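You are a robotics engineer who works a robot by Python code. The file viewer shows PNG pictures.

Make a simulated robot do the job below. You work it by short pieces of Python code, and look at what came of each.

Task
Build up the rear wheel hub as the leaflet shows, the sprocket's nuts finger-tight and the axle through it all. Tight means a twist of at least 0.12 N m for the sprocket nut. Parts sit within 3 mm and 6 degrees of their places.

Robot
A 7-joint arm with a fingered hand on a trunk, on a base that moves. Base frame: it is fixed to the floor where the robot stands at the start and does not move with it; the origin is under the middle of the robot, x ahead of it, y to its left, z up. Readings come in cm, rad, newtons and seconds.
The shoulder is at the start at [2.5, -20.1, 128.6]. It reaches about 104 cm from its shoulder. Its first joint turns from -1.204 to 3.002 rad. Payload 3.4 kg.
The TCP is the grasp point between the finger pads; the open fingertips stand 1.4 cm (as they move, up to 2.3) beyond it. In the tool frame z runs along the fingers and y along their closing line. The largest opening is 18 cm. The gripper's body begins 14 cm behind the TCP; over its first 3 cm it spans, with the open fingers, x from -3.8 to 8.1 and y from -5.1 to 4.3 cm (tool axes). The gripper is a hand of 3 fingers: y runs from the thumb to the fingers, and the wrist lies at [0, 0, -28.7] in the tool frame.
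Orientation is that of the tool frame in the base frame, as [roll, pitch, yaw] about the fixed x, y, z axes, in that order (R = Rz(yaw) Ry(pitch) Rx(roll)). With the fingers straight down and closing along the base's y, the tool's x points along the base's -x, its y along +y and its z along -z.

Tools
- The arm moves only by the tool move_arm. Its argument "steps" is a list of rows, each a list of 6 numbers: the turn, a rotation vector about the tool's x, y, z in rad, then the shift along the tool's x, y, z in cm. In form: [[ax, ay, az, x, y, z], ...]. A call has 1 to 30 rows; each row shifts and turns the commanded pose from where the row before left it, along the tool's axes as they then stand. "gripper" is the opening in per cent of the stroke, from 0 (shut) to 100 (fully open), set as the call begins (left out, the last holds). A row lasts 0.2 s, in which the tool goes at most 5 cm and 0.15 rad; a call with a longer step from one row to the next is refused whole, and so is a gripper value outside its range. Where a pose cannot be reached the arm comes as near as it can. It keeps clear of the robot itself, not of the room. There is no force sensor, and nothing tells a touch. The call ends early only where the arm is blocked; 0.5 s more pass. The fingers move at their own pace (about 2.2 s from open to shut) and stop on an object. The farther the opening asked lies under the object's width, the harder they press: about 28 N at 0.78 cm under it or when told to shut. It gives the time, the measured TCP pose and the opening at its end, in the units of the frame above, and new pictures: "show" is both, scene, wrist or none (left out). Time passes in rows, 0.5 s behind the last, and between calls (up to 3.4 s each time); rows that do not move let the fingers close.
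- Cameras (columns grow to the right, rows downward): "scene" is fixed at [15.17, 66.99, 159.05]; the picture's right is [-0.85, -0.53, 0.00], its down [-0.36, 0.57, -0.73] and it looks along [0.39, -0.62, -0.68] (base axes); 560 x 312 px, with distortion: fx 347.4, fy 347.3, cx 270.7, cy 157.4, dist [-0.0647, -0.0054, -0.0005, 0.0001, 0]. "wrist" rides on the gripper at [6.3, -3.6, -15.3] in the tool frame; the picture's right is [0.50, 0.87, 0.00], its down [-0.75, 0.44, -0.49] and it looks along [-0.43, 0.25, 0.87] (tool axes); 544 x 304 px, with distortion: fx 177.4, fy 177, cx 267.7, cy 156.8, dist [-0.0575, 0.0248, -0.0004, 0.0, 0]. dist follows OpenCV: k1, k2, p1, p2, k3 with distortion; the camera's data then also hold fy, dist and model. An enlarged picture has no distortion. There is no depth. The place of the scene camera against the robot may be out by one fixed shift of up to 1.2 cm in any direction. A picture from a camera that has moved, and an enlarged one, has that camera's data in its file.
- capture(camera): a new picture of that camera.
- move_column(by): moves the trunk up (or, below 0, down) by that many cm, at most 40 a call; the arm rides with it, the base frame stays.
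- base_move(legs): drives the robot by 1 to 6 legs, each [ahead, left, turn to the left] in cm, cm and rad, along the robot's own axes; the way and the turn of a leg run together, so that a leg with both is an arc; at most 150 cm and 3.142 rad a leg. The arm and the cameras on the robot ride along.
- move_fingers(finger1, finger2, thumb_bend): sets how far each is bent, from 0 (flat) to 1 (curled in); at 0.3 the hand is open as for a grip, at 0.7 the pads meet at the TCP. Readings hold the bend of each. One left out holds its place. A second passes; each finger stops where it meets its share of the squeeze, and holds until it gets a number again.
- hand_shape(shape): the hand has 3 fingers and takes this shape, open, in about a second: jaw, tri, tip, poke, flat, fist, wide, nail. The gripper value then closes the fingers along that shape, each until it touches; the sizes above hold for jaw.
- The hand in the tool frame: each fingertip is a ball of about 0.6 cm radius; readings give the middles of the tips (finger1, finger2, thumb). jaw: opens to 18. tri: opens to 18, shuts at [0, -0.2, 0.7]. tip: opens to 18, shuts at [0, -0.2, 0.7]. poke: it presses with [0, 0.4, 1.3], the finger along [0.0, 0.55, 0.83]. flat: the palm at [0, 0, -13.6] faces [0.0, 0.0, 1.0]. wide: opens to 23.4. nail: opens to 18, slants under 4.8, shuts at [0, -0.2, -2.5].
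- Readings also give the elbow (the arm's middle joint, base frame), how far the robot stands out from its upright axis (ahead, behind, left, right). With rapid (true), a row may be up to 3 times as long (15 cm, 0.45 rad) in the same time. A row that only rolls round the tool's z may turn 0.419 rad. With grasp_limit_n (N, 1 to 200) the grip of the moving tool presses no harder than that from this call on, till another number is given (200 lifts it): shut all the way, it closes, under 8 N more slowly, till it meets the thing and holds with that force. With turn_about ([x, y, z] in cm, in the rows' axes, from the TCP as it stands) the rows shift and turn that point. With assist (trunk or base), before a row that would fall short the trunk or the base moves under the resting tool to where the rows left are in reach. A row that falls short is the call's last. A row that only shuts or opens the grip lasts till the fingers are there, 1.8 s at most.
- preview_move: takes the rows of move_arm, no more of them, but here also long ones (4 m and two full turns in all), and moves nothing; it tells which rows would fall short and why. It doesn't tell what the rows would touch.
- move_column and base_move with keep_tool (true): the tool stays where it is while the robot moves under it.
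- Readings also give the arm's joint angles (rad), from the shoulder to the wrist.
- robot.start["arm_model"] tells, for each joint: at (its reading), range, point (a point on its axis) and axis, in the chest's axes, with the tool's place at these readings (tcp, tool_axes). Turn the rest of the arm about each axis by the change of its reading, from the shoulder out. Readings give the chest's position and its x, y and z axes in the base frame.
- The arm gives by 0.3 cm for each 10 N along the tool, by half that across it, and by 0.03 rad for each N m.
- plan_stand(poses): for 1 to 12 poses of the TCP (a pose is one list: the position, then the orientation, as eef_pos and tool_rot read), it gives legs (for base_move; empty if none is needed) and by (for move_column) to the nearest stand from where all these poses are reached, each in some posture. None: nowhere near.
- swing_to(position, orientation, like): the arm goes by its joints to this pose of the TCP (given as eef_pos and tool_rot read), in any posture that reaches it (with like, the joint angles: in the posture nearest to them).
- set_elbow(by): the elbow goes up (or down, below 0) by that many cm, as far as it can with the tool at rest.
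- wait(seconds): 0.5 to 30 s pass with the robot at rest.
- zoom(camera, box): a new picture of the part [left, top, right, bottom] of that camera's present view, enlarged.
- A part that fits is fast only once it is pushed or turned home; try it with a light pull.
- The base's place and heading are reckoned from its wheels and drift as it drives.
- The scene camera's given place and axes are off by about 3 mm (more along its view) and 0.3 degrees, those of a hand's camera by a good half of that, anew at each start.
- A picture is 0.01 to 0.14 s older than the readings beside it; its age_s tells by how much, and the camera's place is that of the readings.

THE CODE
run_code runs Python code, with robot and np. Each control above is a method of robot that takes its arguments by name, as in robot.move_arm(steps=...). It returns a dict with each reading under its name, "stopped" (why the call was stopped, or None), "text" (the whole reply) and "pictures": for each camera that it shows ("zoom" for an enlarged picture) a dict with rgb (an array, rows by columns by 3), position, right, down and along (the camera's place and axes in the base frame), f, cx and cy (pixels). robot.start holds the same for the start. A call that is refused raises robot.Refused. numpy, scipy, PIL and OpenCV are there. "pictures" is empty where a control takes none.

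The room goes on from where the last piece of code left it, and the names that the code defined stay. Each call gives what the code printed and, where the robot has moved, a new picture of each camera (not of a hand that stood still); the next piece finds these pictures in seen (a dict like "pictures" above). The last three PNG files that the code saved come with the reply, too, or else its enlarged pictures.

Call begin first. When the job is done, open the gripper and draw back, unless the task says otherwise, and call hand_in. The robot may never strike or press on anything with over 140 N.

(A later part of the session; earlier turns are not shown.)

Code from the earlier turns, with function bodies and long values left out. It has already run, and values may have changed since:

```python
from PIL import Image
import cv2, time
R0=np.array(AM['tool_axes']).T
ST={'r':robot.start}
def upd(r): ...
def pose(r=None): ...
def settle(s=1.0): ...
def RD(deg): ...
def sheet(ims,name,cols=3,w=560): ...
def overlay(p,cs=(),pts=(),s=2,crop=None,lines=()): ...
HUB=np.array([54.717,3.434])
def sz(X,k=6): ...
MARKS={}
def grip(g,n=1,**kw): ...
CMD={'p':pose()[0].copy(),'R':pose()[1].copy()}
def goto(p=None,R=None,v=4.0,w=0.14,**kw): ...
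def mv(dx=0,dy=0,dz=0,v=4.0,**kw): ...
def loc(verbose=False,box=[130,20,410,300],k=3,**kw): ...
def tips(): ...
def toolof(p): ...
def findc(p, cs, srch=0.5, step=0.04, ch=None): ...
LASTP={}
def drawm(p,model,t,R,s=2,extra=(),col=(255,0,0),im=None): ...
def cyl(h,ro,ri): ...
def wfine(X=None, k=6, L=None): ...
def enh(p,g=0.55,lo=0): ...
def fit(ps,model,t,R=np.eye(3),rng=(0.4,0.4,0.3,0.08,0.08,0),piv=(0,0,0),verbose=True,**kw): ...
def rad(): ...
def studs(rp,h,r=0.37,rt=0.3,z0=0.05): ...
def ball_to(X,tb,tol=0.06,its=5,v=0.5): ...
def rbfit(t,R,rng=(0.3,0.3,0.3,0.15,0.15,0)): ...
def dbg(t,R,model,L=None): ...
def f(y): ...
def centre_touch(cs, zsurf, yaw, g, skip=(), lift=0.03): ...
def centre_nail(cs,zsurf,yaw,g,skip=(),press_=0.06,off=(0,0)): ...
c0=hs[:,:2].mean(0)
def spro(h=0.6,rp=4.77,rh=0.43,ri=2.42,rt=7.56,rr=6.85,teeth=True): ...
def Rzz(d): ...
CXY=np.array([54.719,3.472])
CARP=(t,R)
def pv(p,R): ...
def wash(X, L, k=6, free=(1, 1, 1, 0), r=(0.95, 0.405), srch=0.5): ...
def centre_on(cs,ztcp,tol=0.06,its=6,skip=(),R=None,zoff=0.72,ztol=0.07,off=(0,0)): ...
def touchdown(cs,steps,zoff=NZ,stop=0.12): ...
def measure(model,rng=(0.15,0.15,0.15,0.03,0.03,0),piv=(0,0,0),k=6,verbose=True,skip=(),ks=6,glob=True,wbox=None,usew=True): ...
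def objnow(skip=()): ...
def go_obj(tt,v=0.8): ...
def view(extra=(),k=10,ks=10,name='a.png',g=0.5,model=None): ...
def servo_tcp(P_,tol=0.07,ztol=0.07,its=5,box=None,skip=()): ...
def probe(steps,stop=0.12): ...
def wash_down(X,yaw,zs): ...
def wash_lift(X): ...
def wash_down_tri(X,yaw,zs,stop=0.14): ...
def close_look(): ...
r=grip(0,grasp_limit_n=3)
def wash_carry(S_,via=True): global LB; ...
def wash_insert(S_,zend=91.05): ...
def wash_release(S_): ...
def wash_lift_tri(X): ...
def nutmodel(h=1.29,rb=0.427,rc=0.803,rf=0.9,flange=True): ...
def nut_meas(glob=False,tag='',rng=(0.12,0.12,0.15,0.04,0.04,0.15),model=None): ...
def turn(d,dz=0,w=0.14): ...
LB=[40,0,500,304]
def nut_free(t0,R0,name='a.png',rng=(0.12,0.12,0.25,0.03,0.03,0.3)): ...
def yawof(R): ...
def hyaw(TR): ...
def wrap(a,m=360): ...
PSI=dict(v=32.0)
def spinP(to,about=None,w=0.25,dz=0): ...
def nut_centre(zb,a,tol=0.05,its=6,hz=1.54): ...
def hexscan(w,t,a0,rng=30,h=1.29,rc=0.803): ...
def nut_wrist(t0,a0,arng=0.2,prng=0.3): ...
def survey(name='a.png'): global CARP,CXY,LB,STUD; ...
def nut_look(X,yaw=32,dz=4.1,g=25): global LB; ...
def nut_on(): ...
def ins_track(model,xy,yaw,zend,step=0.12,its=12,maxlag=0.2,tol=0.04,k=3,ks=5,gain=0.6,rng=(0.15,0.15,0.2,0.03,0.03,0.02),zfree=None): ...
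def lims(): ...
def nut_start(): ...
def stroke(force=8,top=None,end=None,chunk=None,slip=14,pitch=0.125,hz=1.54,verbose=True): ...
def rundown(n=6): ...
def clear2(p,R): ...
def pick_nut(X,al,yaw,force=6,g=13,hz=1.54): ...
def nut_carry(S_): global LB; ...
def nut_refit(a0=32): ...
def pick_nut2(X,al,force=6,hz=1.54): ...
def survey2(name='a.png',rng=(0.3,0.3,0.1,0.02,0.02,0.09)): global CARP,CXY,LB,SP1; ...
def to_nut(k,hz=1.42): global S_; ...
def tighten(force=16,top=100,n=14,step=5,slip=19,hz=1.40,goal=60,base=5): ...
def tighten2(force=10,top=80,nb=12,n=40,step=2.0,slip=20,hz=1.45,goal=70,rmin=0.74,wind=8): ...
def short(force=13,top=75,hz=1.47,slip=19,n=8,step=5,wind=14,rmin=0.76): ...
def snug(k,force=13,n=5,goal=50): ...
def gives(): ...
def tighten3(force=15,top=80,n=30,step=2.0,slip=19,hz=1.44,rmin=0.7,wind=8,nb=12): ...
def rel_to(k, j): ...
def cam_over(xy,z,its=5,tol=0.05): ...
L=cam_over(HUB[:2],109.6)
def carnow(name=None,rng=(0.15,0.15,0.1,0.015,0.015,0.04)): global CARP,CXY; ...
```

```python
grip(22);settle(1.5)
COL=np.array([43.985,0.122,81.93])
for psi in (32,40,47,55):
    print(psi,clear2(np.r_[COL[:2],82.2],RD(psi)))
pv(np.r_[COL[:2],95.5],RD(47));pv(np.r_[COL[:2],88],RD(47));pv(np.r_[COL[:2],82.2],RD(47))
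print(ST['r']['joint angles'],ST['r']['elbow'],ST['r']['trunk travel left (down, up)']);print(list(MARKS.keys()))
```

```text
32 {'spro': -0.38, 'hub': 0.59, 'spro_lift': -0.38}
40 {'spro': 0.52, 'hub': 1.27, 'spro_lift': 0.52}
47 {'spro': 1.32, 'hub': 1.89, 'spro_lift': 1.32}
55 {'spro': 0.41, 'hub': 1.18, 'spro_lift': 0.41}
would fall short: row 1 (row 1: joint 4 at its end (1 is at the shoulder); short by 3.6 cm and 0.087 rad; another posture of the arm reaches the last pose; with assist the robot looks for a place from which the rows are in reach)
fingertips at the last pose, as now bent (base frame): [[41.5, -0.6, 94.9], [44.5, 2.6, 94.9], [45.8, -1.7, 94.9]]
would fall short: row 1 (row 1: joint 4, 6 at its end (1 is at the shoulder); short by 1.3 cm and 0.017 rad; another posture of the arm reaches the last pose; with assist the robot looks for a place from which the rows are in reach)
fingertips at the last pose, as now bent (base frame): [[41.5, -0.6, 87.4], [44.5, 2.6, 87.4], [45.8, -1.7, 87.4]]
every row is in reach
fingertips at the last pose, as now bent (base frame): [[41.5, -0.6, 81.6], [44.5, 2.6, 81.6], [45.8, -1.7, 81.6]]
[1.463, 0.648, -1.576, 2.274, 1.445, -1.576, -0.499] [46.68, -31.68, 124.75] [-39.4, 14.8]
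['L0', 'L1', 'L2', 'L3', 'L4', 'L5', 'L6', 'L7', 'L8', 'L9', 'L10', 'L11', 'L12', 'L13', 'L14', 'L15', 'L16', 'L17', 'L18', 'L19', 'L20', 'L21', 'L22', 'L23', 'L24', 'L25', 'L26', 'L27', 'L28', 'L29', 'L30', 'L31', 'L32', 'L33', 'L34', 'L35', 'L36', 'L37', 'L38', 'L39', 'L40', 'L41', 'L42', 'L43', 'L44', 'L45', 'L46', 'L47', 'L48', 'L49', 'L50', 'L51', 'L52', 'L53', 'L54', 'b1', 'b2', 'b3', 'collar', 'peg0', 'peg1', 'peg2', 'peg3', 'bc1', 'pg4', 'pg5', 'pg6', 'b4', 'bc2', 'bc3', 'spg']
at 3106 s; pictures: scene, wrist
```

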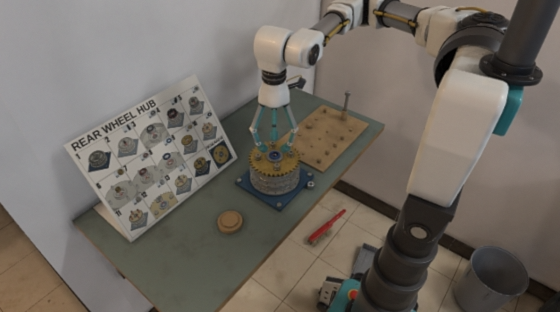

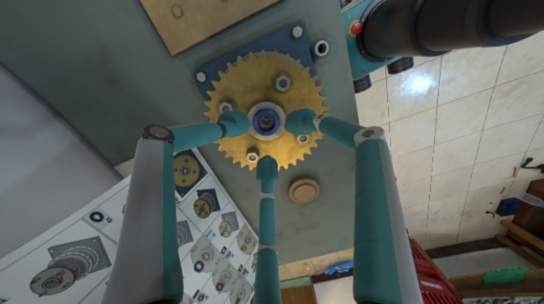

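```python
print(ST['r']['stands out'],ST['r']['robot x, y, heading'],ST['r']['chest position'])
z=robot.zoom(camera='scene',box=[280,156,560,312])['pictures']['zoom'];Image.fromarray(z['rgb']).resize((1120,624)).save('a.png')
print([ (j['range']) for j in robot.start['arm_model']['joints']] if 'joints' in robot.start['arm_model'] else str(robot.start['arm_model'])[:900])
```

```text
[47.6, 26.8, 25.6, 47.8] [12.03, 8.71, 0.0] [12.84, 8.39, 128.97]
{'at': [1.25803, 1.79804, -1.08472, 2.09928, 1.71095, -1.67709, -1.24512], 'range': [[-1.15192, 2.96706], [-0.40143, 2.56563], [-2.56563, 2.56563], [0.03491, 2.51327], [-2.86234, 2.86234], [-2.00713, 2.00713], [-3.00197, 3.00197]], 'point': [[1.86, -11.78, 0.13], [1.86, -19.28, 0.18], [-0.61, -30.52, 1.05], [-3.3, -57.38, 3.66], [8.35, -56.77, 5.52], [33.17, -55.33, 8.51], [33.27, -55.4, 3.01]], 'axis': [[-0.0001, -1.0, 0.0064], [-0.3067, -0.006, -0.9518], [-0.2146, -0.9738, 0.0753], [-0.162, 0.1116, 0.9805], [0.94, 0.3199, 0.1189], [0.3201, -0.9472, 0.0182], [0.0181, -0.0131, -0.9997]], 'slides': [False, False, False, False, False, False, False], 'tcp': [33.69, -55.7, -20.2], 'tool_axes': [[-0.9998, -0.0005, -0.0181], [-0.0002, 0.9999, -0.0131], [0.0181, -0.0131, -0.9997]]}
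at 3106 s; pictures: a.png
```

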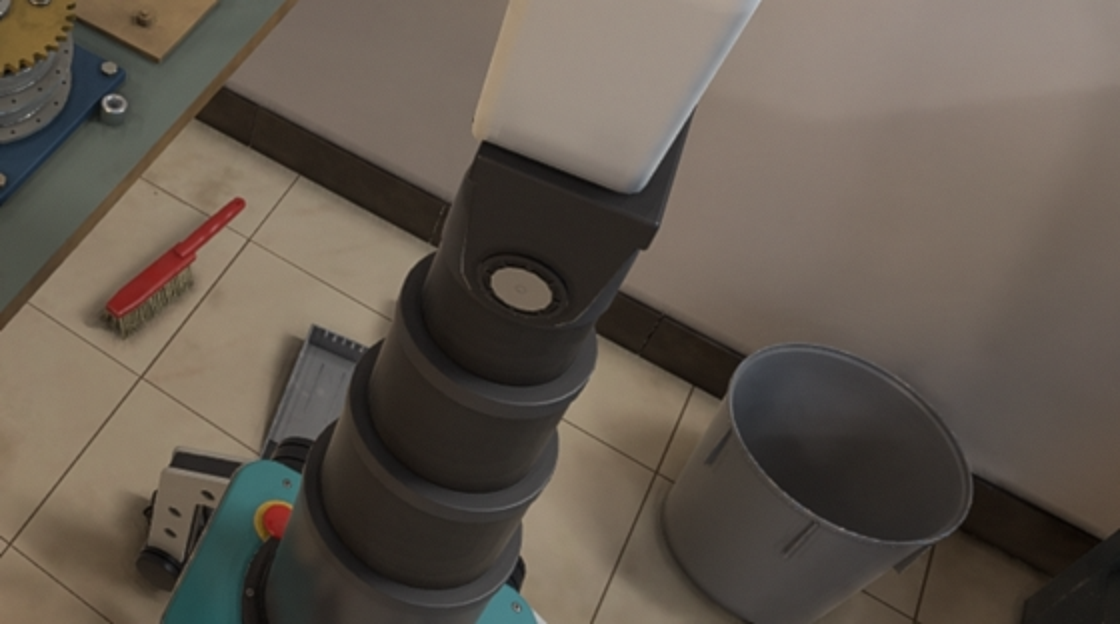

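```python
goto([56,14,99],RD(32),v=3);goto([56,14,99],RD(125),w=0.3);PSI['v']=125;settle(0.6)
p=robot.capture(camera='wrist')['pictures']['wrist']
def fp(x,y): return np.array([[x+27,y+25.6,1],[x-26.8,y+25.6,1],[x-26.8,y-25.6,1],[x+27,y-25.6,1],[x+27,y+25.6,1]])
try:
    im=overlay(p,lines=[fp(12,8.7),fp(5,8.7)],s=3)
except Exception as e:
    print(e);im=cv2.resize(p['rgb'],None,fx=3,fy=3)
Image.fromarray(im).save('a.png')
```

```text
at 3110 s; pictures: scene, wrist, a.png
```

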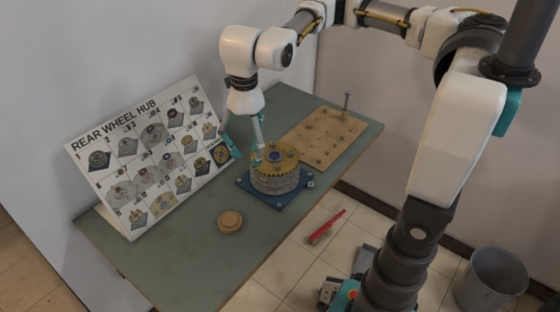

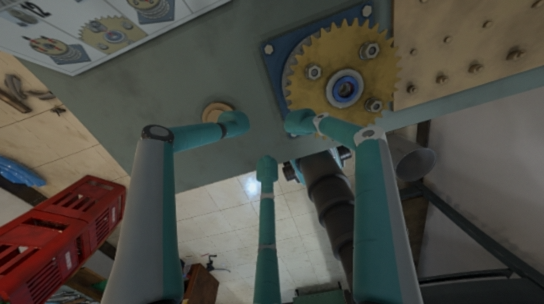

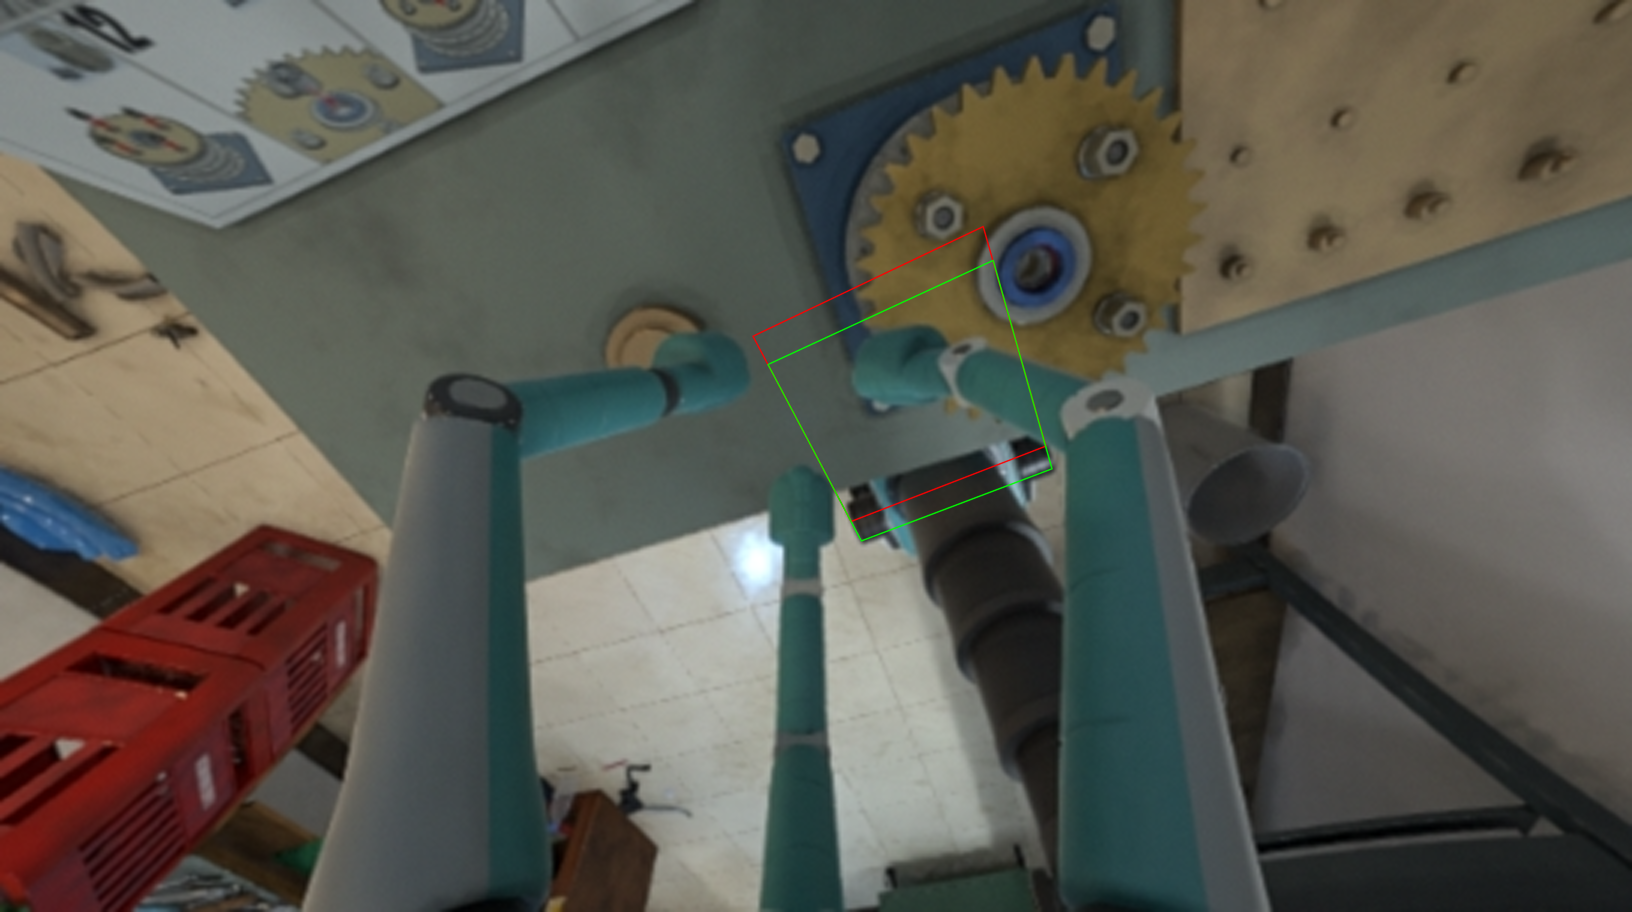

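```python
goto([58,8,99],RD(47),w=0.3);PSI['v']=47;settle(0.6)
c0=CMD['p'].copy();R0=CMD['R'].copy();b0=np.array(ST['r']['robot x, y, heading'])
r=upd(robot.base_move(legs=[[-7,0,0]]));b1=np.array(r['robot x, y, heading']);print(b0,b1,r['stopped'])
CMD['p']=c0+np.r_[(b1-b0)[:2],0];CMD['R']=Rzz(np.degrees(b1[2]-b0[2]))@R0;settle(0.6);print(CMD['p'],pose()[0])
L=loc(True,box=LB);print(toolof(L)[0],hyaw(toolof(L)[1]),L.get('nloc'))
pv(np.r_[COL[:2],96],RD(47));pv(np.r_[COL[:2],88],RD(47));pv(np.r_[COL[:2],82.2],RD(47))
```

```text
Traceback (most recent call last):
  File "code229", line 1, in <module>
    goto([58,8,99],RD(47),w=0.3);PSI['v']=47;settle(0.6)
    ~~~~^^^^^^^^^^^^^^^^^^^^^^^^
  File "code27", line 17, in goto
    return send(rows_between(CMD['p'],CMD['R'],p,R,v,w),**kw)
  File "code27", line 10, in send
    r=upd(robot.move_arm(steps=[[float(x) for x in a] for a in rows[i:i+30]],**kw))
          ~~~~~~~~~~~~~~^^^^^^^^^^^^^^^^^^^^^^^^^^^^^^^^^^^^^^^^^^^^^^^^^^^^^^^^^^
Refused: row 1 steps farther than a row can; nothing moved
at 3110 s; pictures: scene, wrist
```

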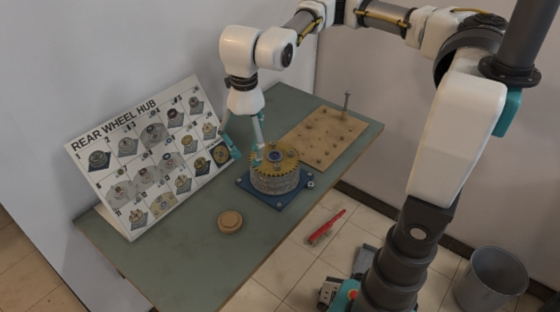

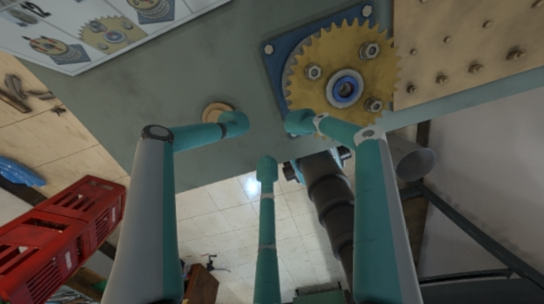

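```python
print(CMD['p'],pose()[0],hyaw(CMD['R']))
goto([58,8,99],RD(47),w=0.13);PSI['v']=47;settle(0.6)
c0=CMD['p'].copy();R0=CMD['R'].copy();b0=np.array(ST['r']['robot x, y, heading'])
r=upd(robot.base_move(legs=[[-7,0,0]]));b1=np.array(r['robot x, y, heading']);print(b0,b1,r['stopped'])
CMD['p']=c0+np.r_[(b1-b0)[:2],0];CMD['R']=Rzz(np.degrees(b1[2]-b0[2]))@R0;settle(0.6);print(CMD['p'],pose()[0])
L=loc(True,box=LB);print(toolof(L)[0],hyaw(toolof(L)[1]),L.get('nloc'))
pv(np.r_[COL[:2],96],RD(47));pv(np.r_[COL[:2],88],RD(47));pv(np.r_[COL[:2],82.2],RD(47))
Image.fromarray(L['rgb']).save('a.png')
```

```text
[56. 14. 99.] [55.94 14.12 99.07] 124.99999999999864
[12.03  8.71  0.  ] [4.93 8.87 0.  ] None
[50.9   8.16 99.  ] [50.77  7.96 99.2 ]
loc n=30 (b2,collar,b4) med 0.09 px d [ 0.097 -0.057  0.153] [-0.118 -0.121  1.03 ]
[50.865  7.919 99.118] 46.670253908762525 30
every row is in reach
fingertips at the last pose, as now bent (base frame): [[41.3, -0.8, 95.4], [44.4, 2.5, 95.4], [45.7, -1.8, 95.4]]
every row is in reach
fingertips at the last pose, as now bent (base frame): [[41.3, -0.8, 87.4], [44.4, 2.5, 87.4], [45.7, -1.8, 87.4]]
every row is in reach
fingertips at the last pose, as now bent (base frame): [[41.3, -0.8, 81.6], [44.4, 2.5, 81.6], [45.7, -1.8, 81.6]]
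at 3115 s; pictures: scene, wrist, a.png
```

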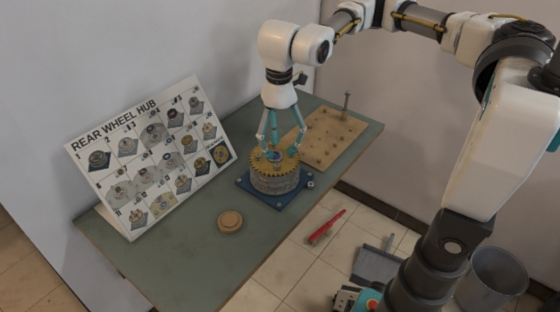

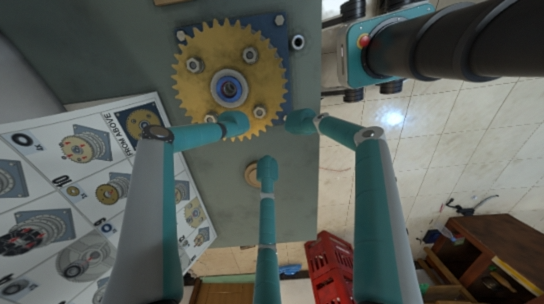

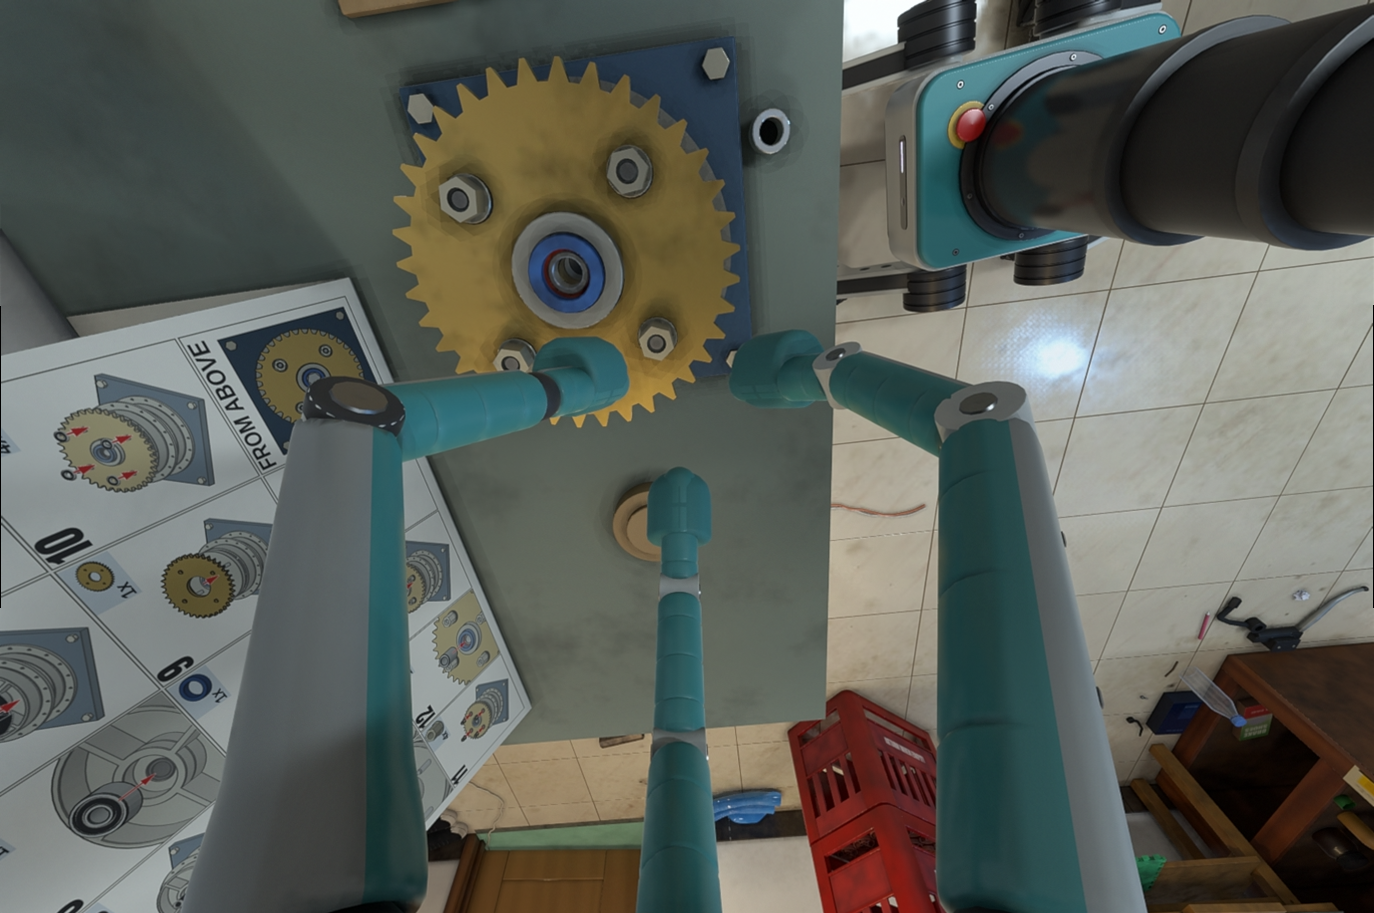

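```python
goto([42.5,0.0,97],RD(47),v=2.5,gripper=18);settle(1.0);print(clear2(np.r_[COL[:2],82.2],RD(47)))
L=servo_tcp([*COL[:2],96],0.15,0.3,3);mv(dz=-5,v=1.5);L=servo_tcp([*COL[:2],91],0.15,0.3,3);mv(dz=-5,v=1.0);L=servo_tcp([*COL[:2],85.6],0.15,0.3,3)
w=wfine(COL,5,L=L);s=sz(COL,8)
MC=cyl(1.8,0.985,0.628);print(MC)
t,R=fit([w,s],MC,COL-[0,0,1.8],np.eye(3),(0.15,0.15,0.1,0.005,0.005,0))
sheet([drawm(enh(p,0.7),MC,t,R) for p in (w,s)],'a.png',2,900)
```

```text
{'spro': 1.31, 'hub': 1.9, 'spro_lift': 1.31}
  servo_tcp 2 err [ 0.034  0.099 -0.037] n 23 zaxis [-0.004  0.005 -1.   ]
  servo_tcp 0 err [ 0.025 -0.    -0.171] n 19 zaxis [-0.004  0.005 -1.   ]
  servo_tcp 1 err [ 0.042  0.003 -0.167] n 10 zaxis [-0.005  0.006 -1.   ]
[('c', 1.8, 0.985, 'all'), ('c', 1.8, 0.628, 'all'), ('c', 0, 0.985, 'near'), ('s', 0.1, 1.7, 0.985)]
track t [43.996  0.128 80.119] axis [-0.005 -0.004  1.   ] tilt 0.4 yaw -0.0 [(166, 153), (123, 86)]
at 3126 s; pictures: scene, wrist, a.png
```

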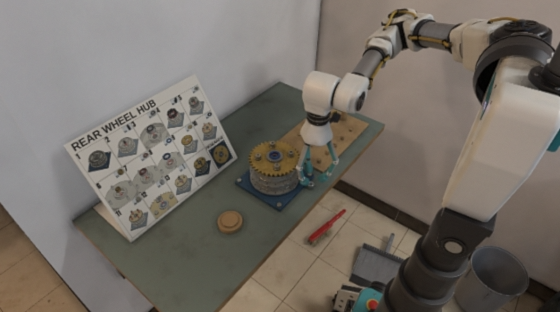

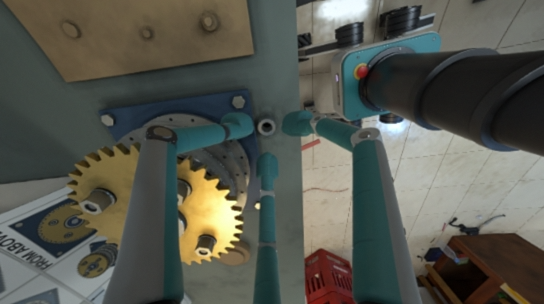

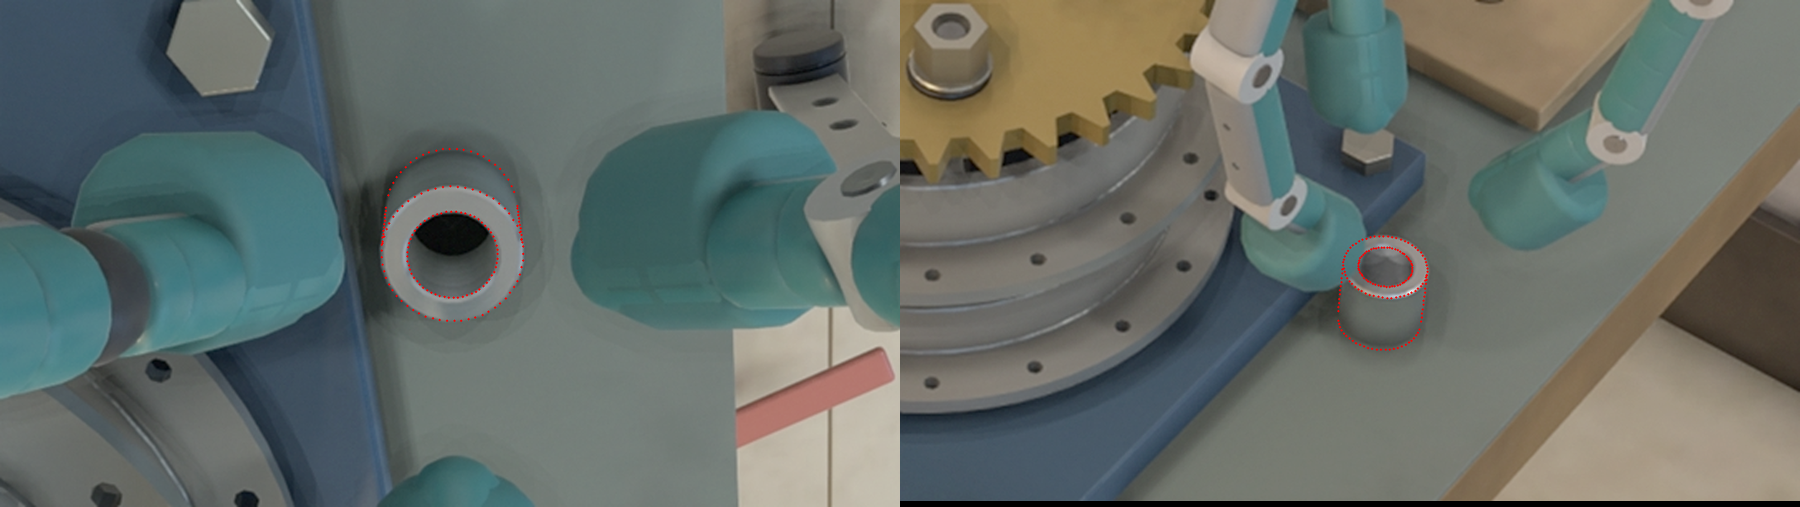

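```python
COL=t+[0,0,1.8]
u=np.array([np.sin(np.radians(6.3)),np.cos(np.radians(6.3)),0]);n=np.array([u[1],-u[0],0])
def edge(d,z): 
    c=np.r_[HUB[:2],z]-d*n;return np.array([c-9*u,c+2*u])
ims=[]
for p in (w,s):
    ims.append(overlay(enh(p,0.6),lines=[edge(8.75,80.12),edge(8.7,81.1),edge(8.7,81.35)],s=3))
sheet(ims,'a.png',1,1400)
```

```text
at 3126 s; pictures: a.png
```

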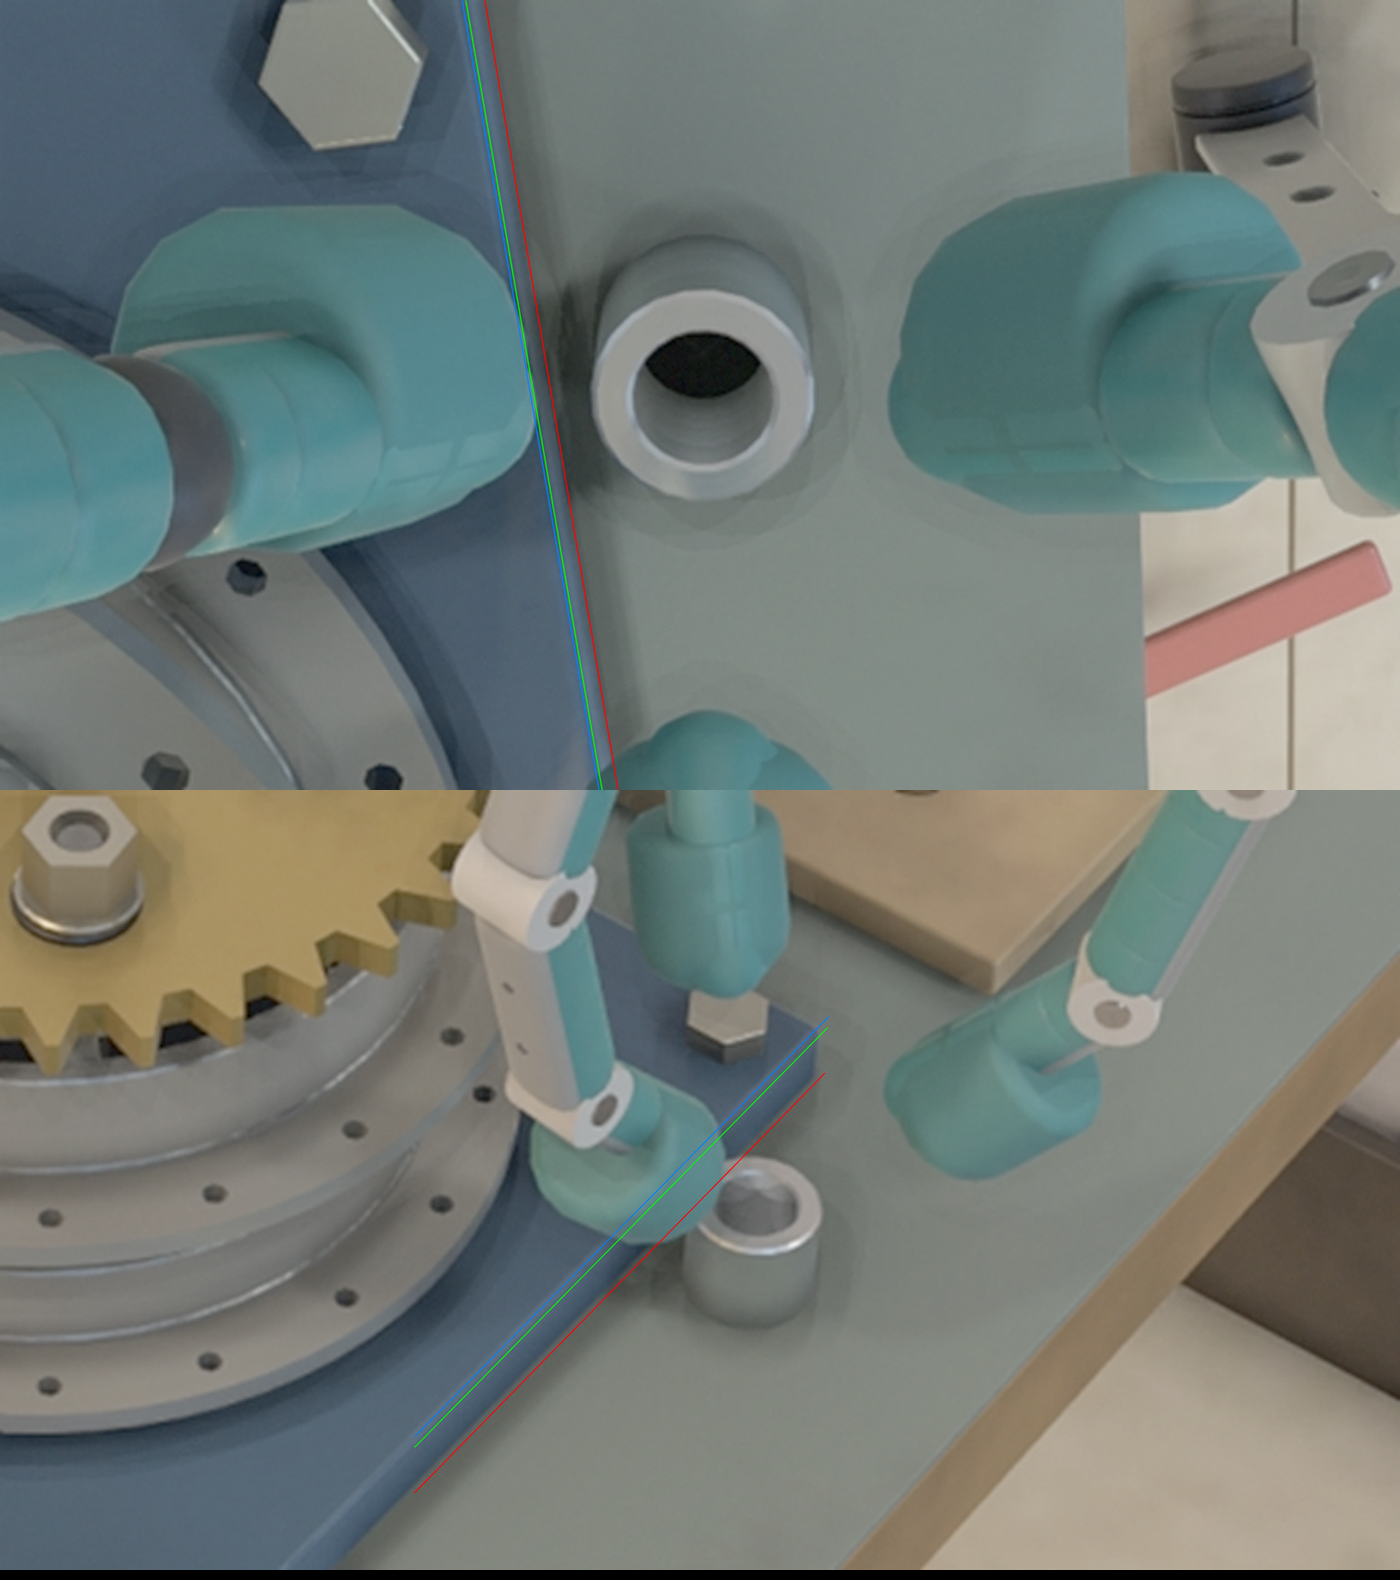

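```python
MARKS_collar=MARKS.pop('collar')
spinP(43,w=0.05);grip(15);settle(1.0);print(clear2(np.r_[COL[:2],82.7],RD(43)))
cs=[(*COL,0.985),(*COL,0.628)]
cs=centre_on(cs,84.2,0.08,4,ztol=0.15);mv(dz=-1.3,v=0.5);cs=centre_on(cs,82.74,0.05,8,ztol=0.04);tp,TR=toolof(LASTP['L']);print(tp,CMD['p'],rad(),tips()[:,2])
s=sz(COL,10);sheet([overlay(enh(LASTP['p'],0.7),cs),overlay(enh(s,0.7),cs)],'a.png',2,900)
```

```text
{'spro': 0.85, 'hub': 1.61, 'spro_lift': 0.85}
  centre 2 err [0.039 0.031 0.004] score 2.78 n 4 at [44.006  0.113] zax [-0.004  0.007]
  centre 2 err [ 0.035 -0.021 -0.007] score 2.68 n 2 at [44.001  0.063] zax [-0.004  0.007]
[43.969  0.079 82.747] [44.089  0.202 82.56 ] [2.01 1.96 2.  ] [0.7  0.69 0.76]
at 3136 s; pictures: scene, wrist, a.png
```

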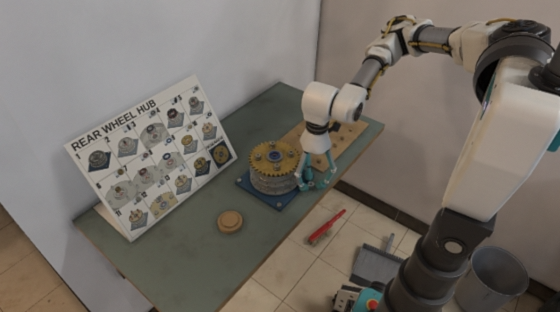

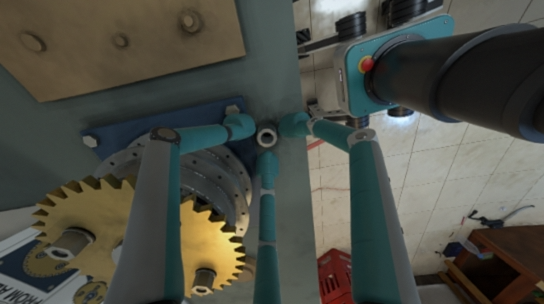

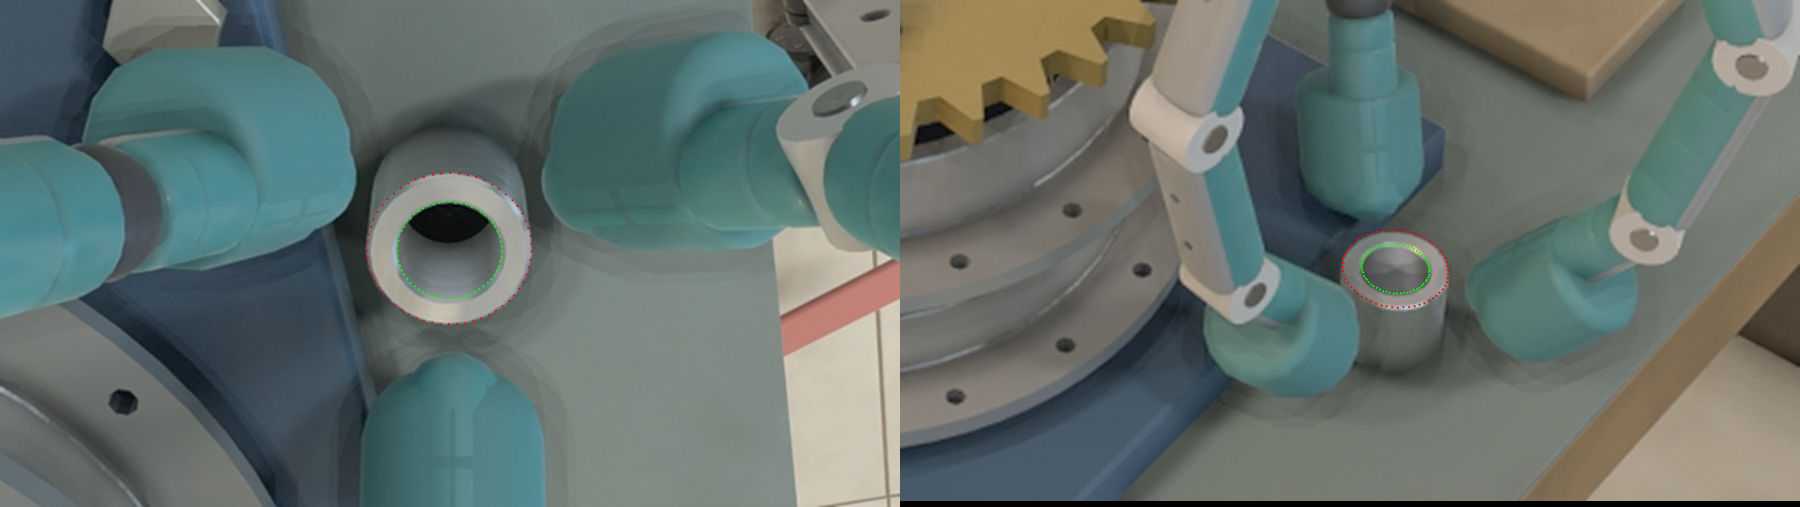

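```python
grip(0,grasp_limit_n=3);settle(1.5);print(rad(),tips()[:,2])
L=loc(True,box=LB);w=wfine(COL,5,L=L);s=sz(COL,10)
t,R=fit([w,s],MC,COL-[0,0,1.8],np.eye(3),(0.2,0.2,0.1,0.03,0.03,0));print(toolof(L)[0])
sheet([drawm(enh(p,0.7),MC,t,R) for p in (w,s)],'a.png',2,900)
```

```text
[1.4  1.39 1.26] [0.7  0.72 0.68]
loc n=3 (b2,b4,bc3) med 0.08 px d [0.175 0.018 0.067] [-0.068  0.011  0.324]
track t [43.86   0.271 80.156] axis [-0.007 -0.014  1.   ] tilt 0.9 yaw 0.0 [(82, 50), (82, 66)]
[43.959  0.127 82.807]
at 3139 s; pictures: scene, wrist, a.png
```

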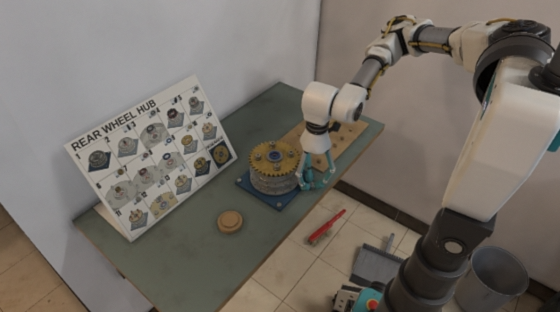

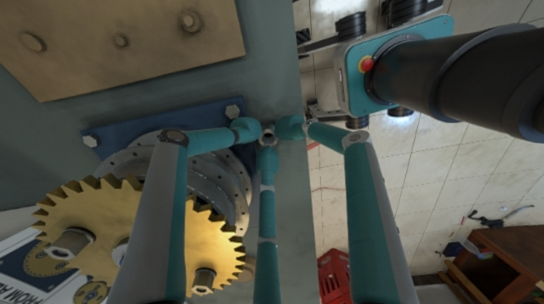

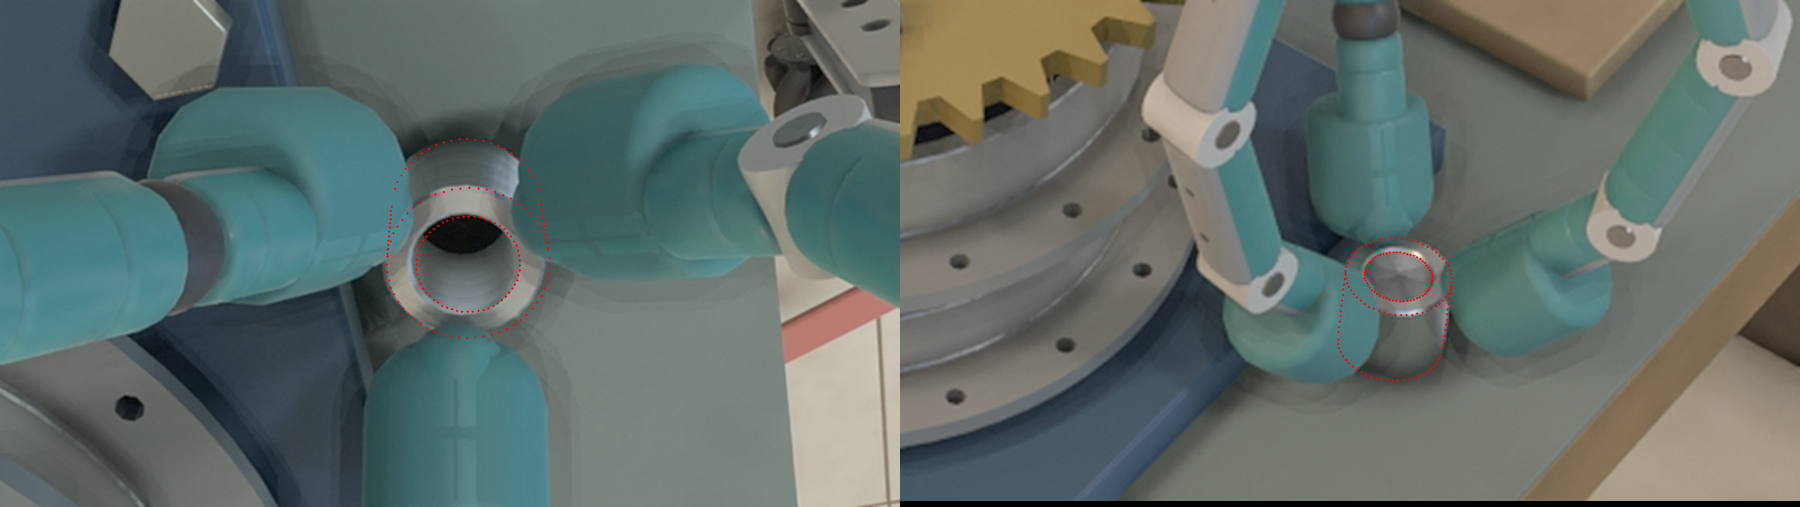

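```python
mv(dz=0.1,v=0.2);mv(-1.15,0.05,0,v=0.2);settle(0.6);print(rad(),tips()[:,2])
X=t+[-1.15,0.05,0.05]
L=loc(True,box=LB);w=wfine(X+[0,0,1.8],5,L=L);s=sz(X+[0,0,1.8],10)
t,R=fit([w,s],MC,X,np.eye(3),(0.25,0.25,0.15,0.06,0.06,0));print(toolof(L)[0])
sheet([drawm(enh(p,0.7),MC,t,R) for p in (w,s)],'a.png',2,900)
```

```text
[1.04 1.15 0.92] [0.69 0.53 0.6 ]
loc n=3 (b2,b4,bc3) med 0.35 px d [0.16  0.009 0.129] [-0.11   0.133  0.602]
track t [42.932  0.101 80.121] axis [-0.009  0.036  0.999] tilt 2.1 yaw 0.0 [(44, 35), (45, 33)]
[42.949  0.161 83.08 ]
at 3142 s; pictures: scene, wrist, a.png
```

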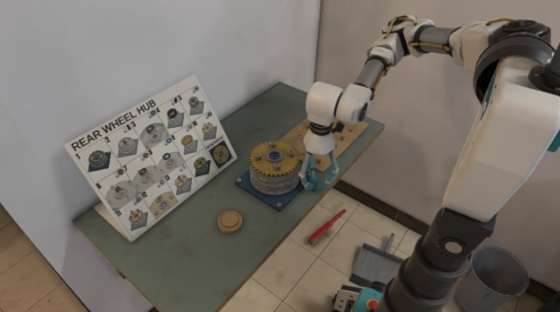

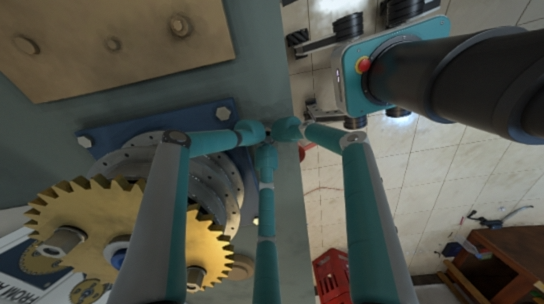

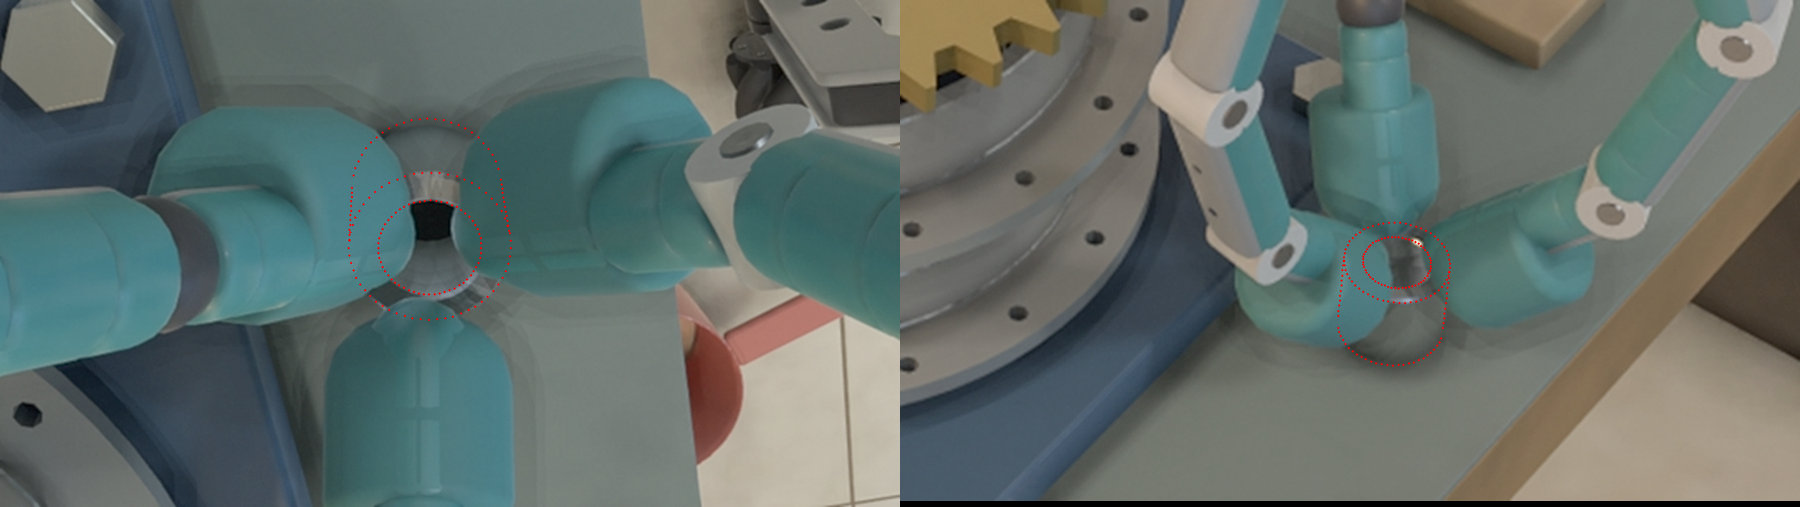

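```python
print(ST['r']['width'])
goto(CMD['p']+[0,0,1.0],v=0.25,gripper=6);grip(15);settle(1.0);spinP(36,w=0.05);settle(0.6)
L=loc(True,box=LB);w=wfine(t+[0,0,1.8],5,L=L);s=sz(t+[0,0,1.8],10)
t,R=fit([w,s],MC,t,np.eye(3),(0.25,0.25,0.1,0.01,0.01,0));print(toolof(L)[0]);COL=t+[0,0,1.8]
for psi in (28,32,36,40): print(psi,clear2(np.r_[COL[:2],82.2],RD(psi)))
sheet([drawm(enh(p,0.7),MC,t,R) for p in (w,s)],'a.png',2,900)
```

```text
1.47
loc n=4 (b2,b4,bc3) med 0.53 px d [ 0.059 -0.032  0.213] [ 0.207 -0.275  0.141]
track t [42.666  0.307 80.103] axis [-0.011 -0.014  1.   ] tilt 1.0 yaw -0.0 [(103, 72), (77, 40)]
[42.801  0.201 83.854]
28 {'spro': 0.55, 'hub': 1.69, 'spro_lift': 0.55}
32 {'spro': 0.98, 'hub': 2.0, 'spro_lift': 0.97}
36 {'spro': 1.41, 'hub': 2.32, 'spro_lift': 1.41}
40 {'spro': 1.85, 'hub': 2.65, 'spro_lift': 1.85}
at 3146 s; pictures: scene, wrist, a.png
```

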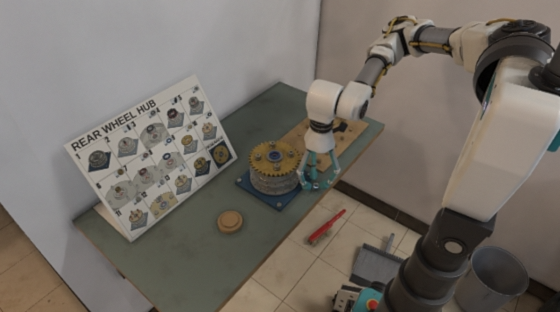

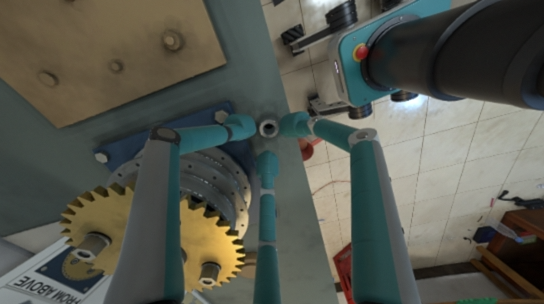

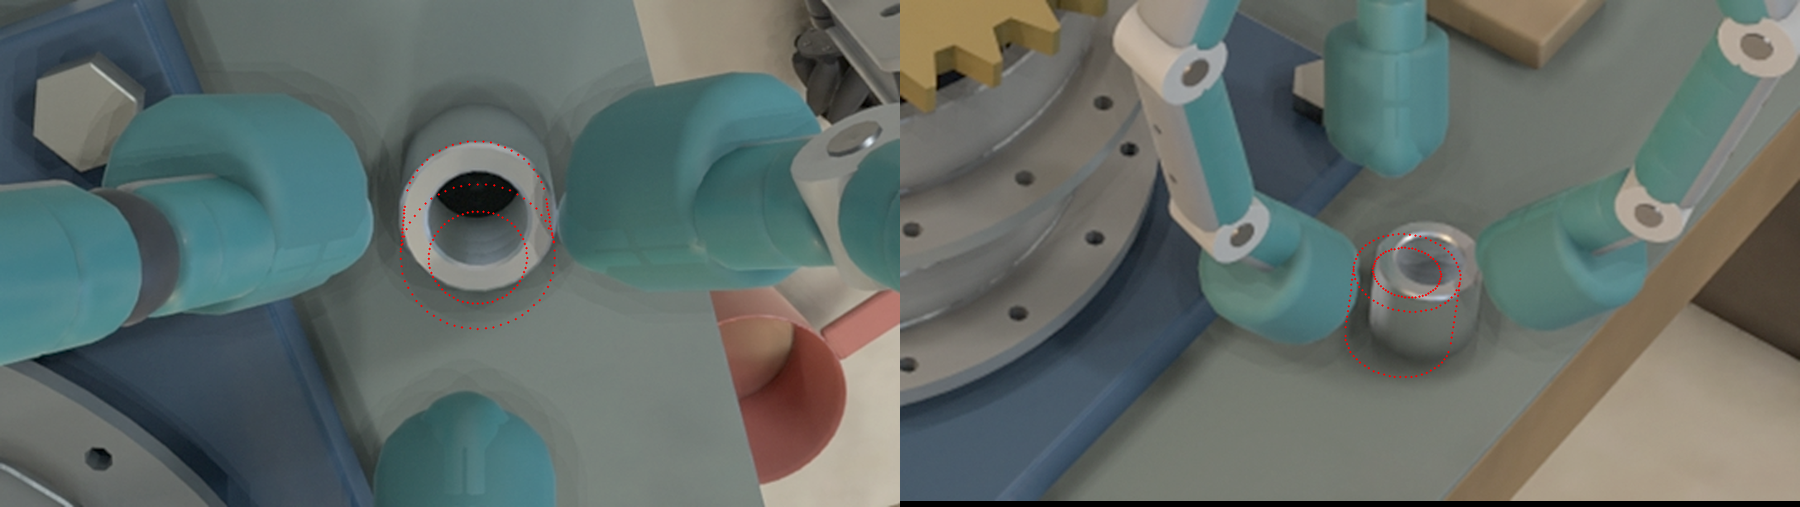

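```python
COL[2]=81.92
cs=[(*COL,0.985),(*COL,0.628)];d,sc=findc(w,cs,0.9);print(d,sc);COL[:2]+=d
t,R=fit([w,s],MC,COL-[0,0,1.8],np.eye(3),(0.1,0.1,0.08,0.005,0.005,0));COL=np.r_[t[:2],81.92]
sheet([drawm(enh(p,0.7),MC,t,R) for p in (w,s)],'b.png',2,900)
spinP(32,w=0.05);print(clear2(np.r_[COL[:2],82.2],RD(32)))
cs=[(*COL,0.985),(*COL,0.628)]
cs=centre_on(cs,83.6,0.08,5,ztol=0.15)
s=sz(COL,10);sheet([overlay(enh(LASTP['p'],0.7),cs),overlay(enh(s,0.7),cs)],'a.png',2,900);print(CMD['p'],toolof(LASTP['L'])[0])
```

```text
[-0.245 -0.52 ] 3.847647829118903
track t [42.423 -0.202 80.106] axis [ 0.001 -0.003  1.   ] tilt 0.2 yaw 0.0 [(161, 150), (151, 126)]
{'spro': 1.09, 'hub': 2.19, 'spro_lift': 1.09}
  centre 4 err [-0.044  0.082 -0.033] score 2.60 n 5 at [42.413 -0.192] zax [-0.006  0.008]
[42.566 -0.238 83.33 ] [42.461 -0.28  83.633]
at 3153 s; pictures: scene, wrist, b.png, a.png
```

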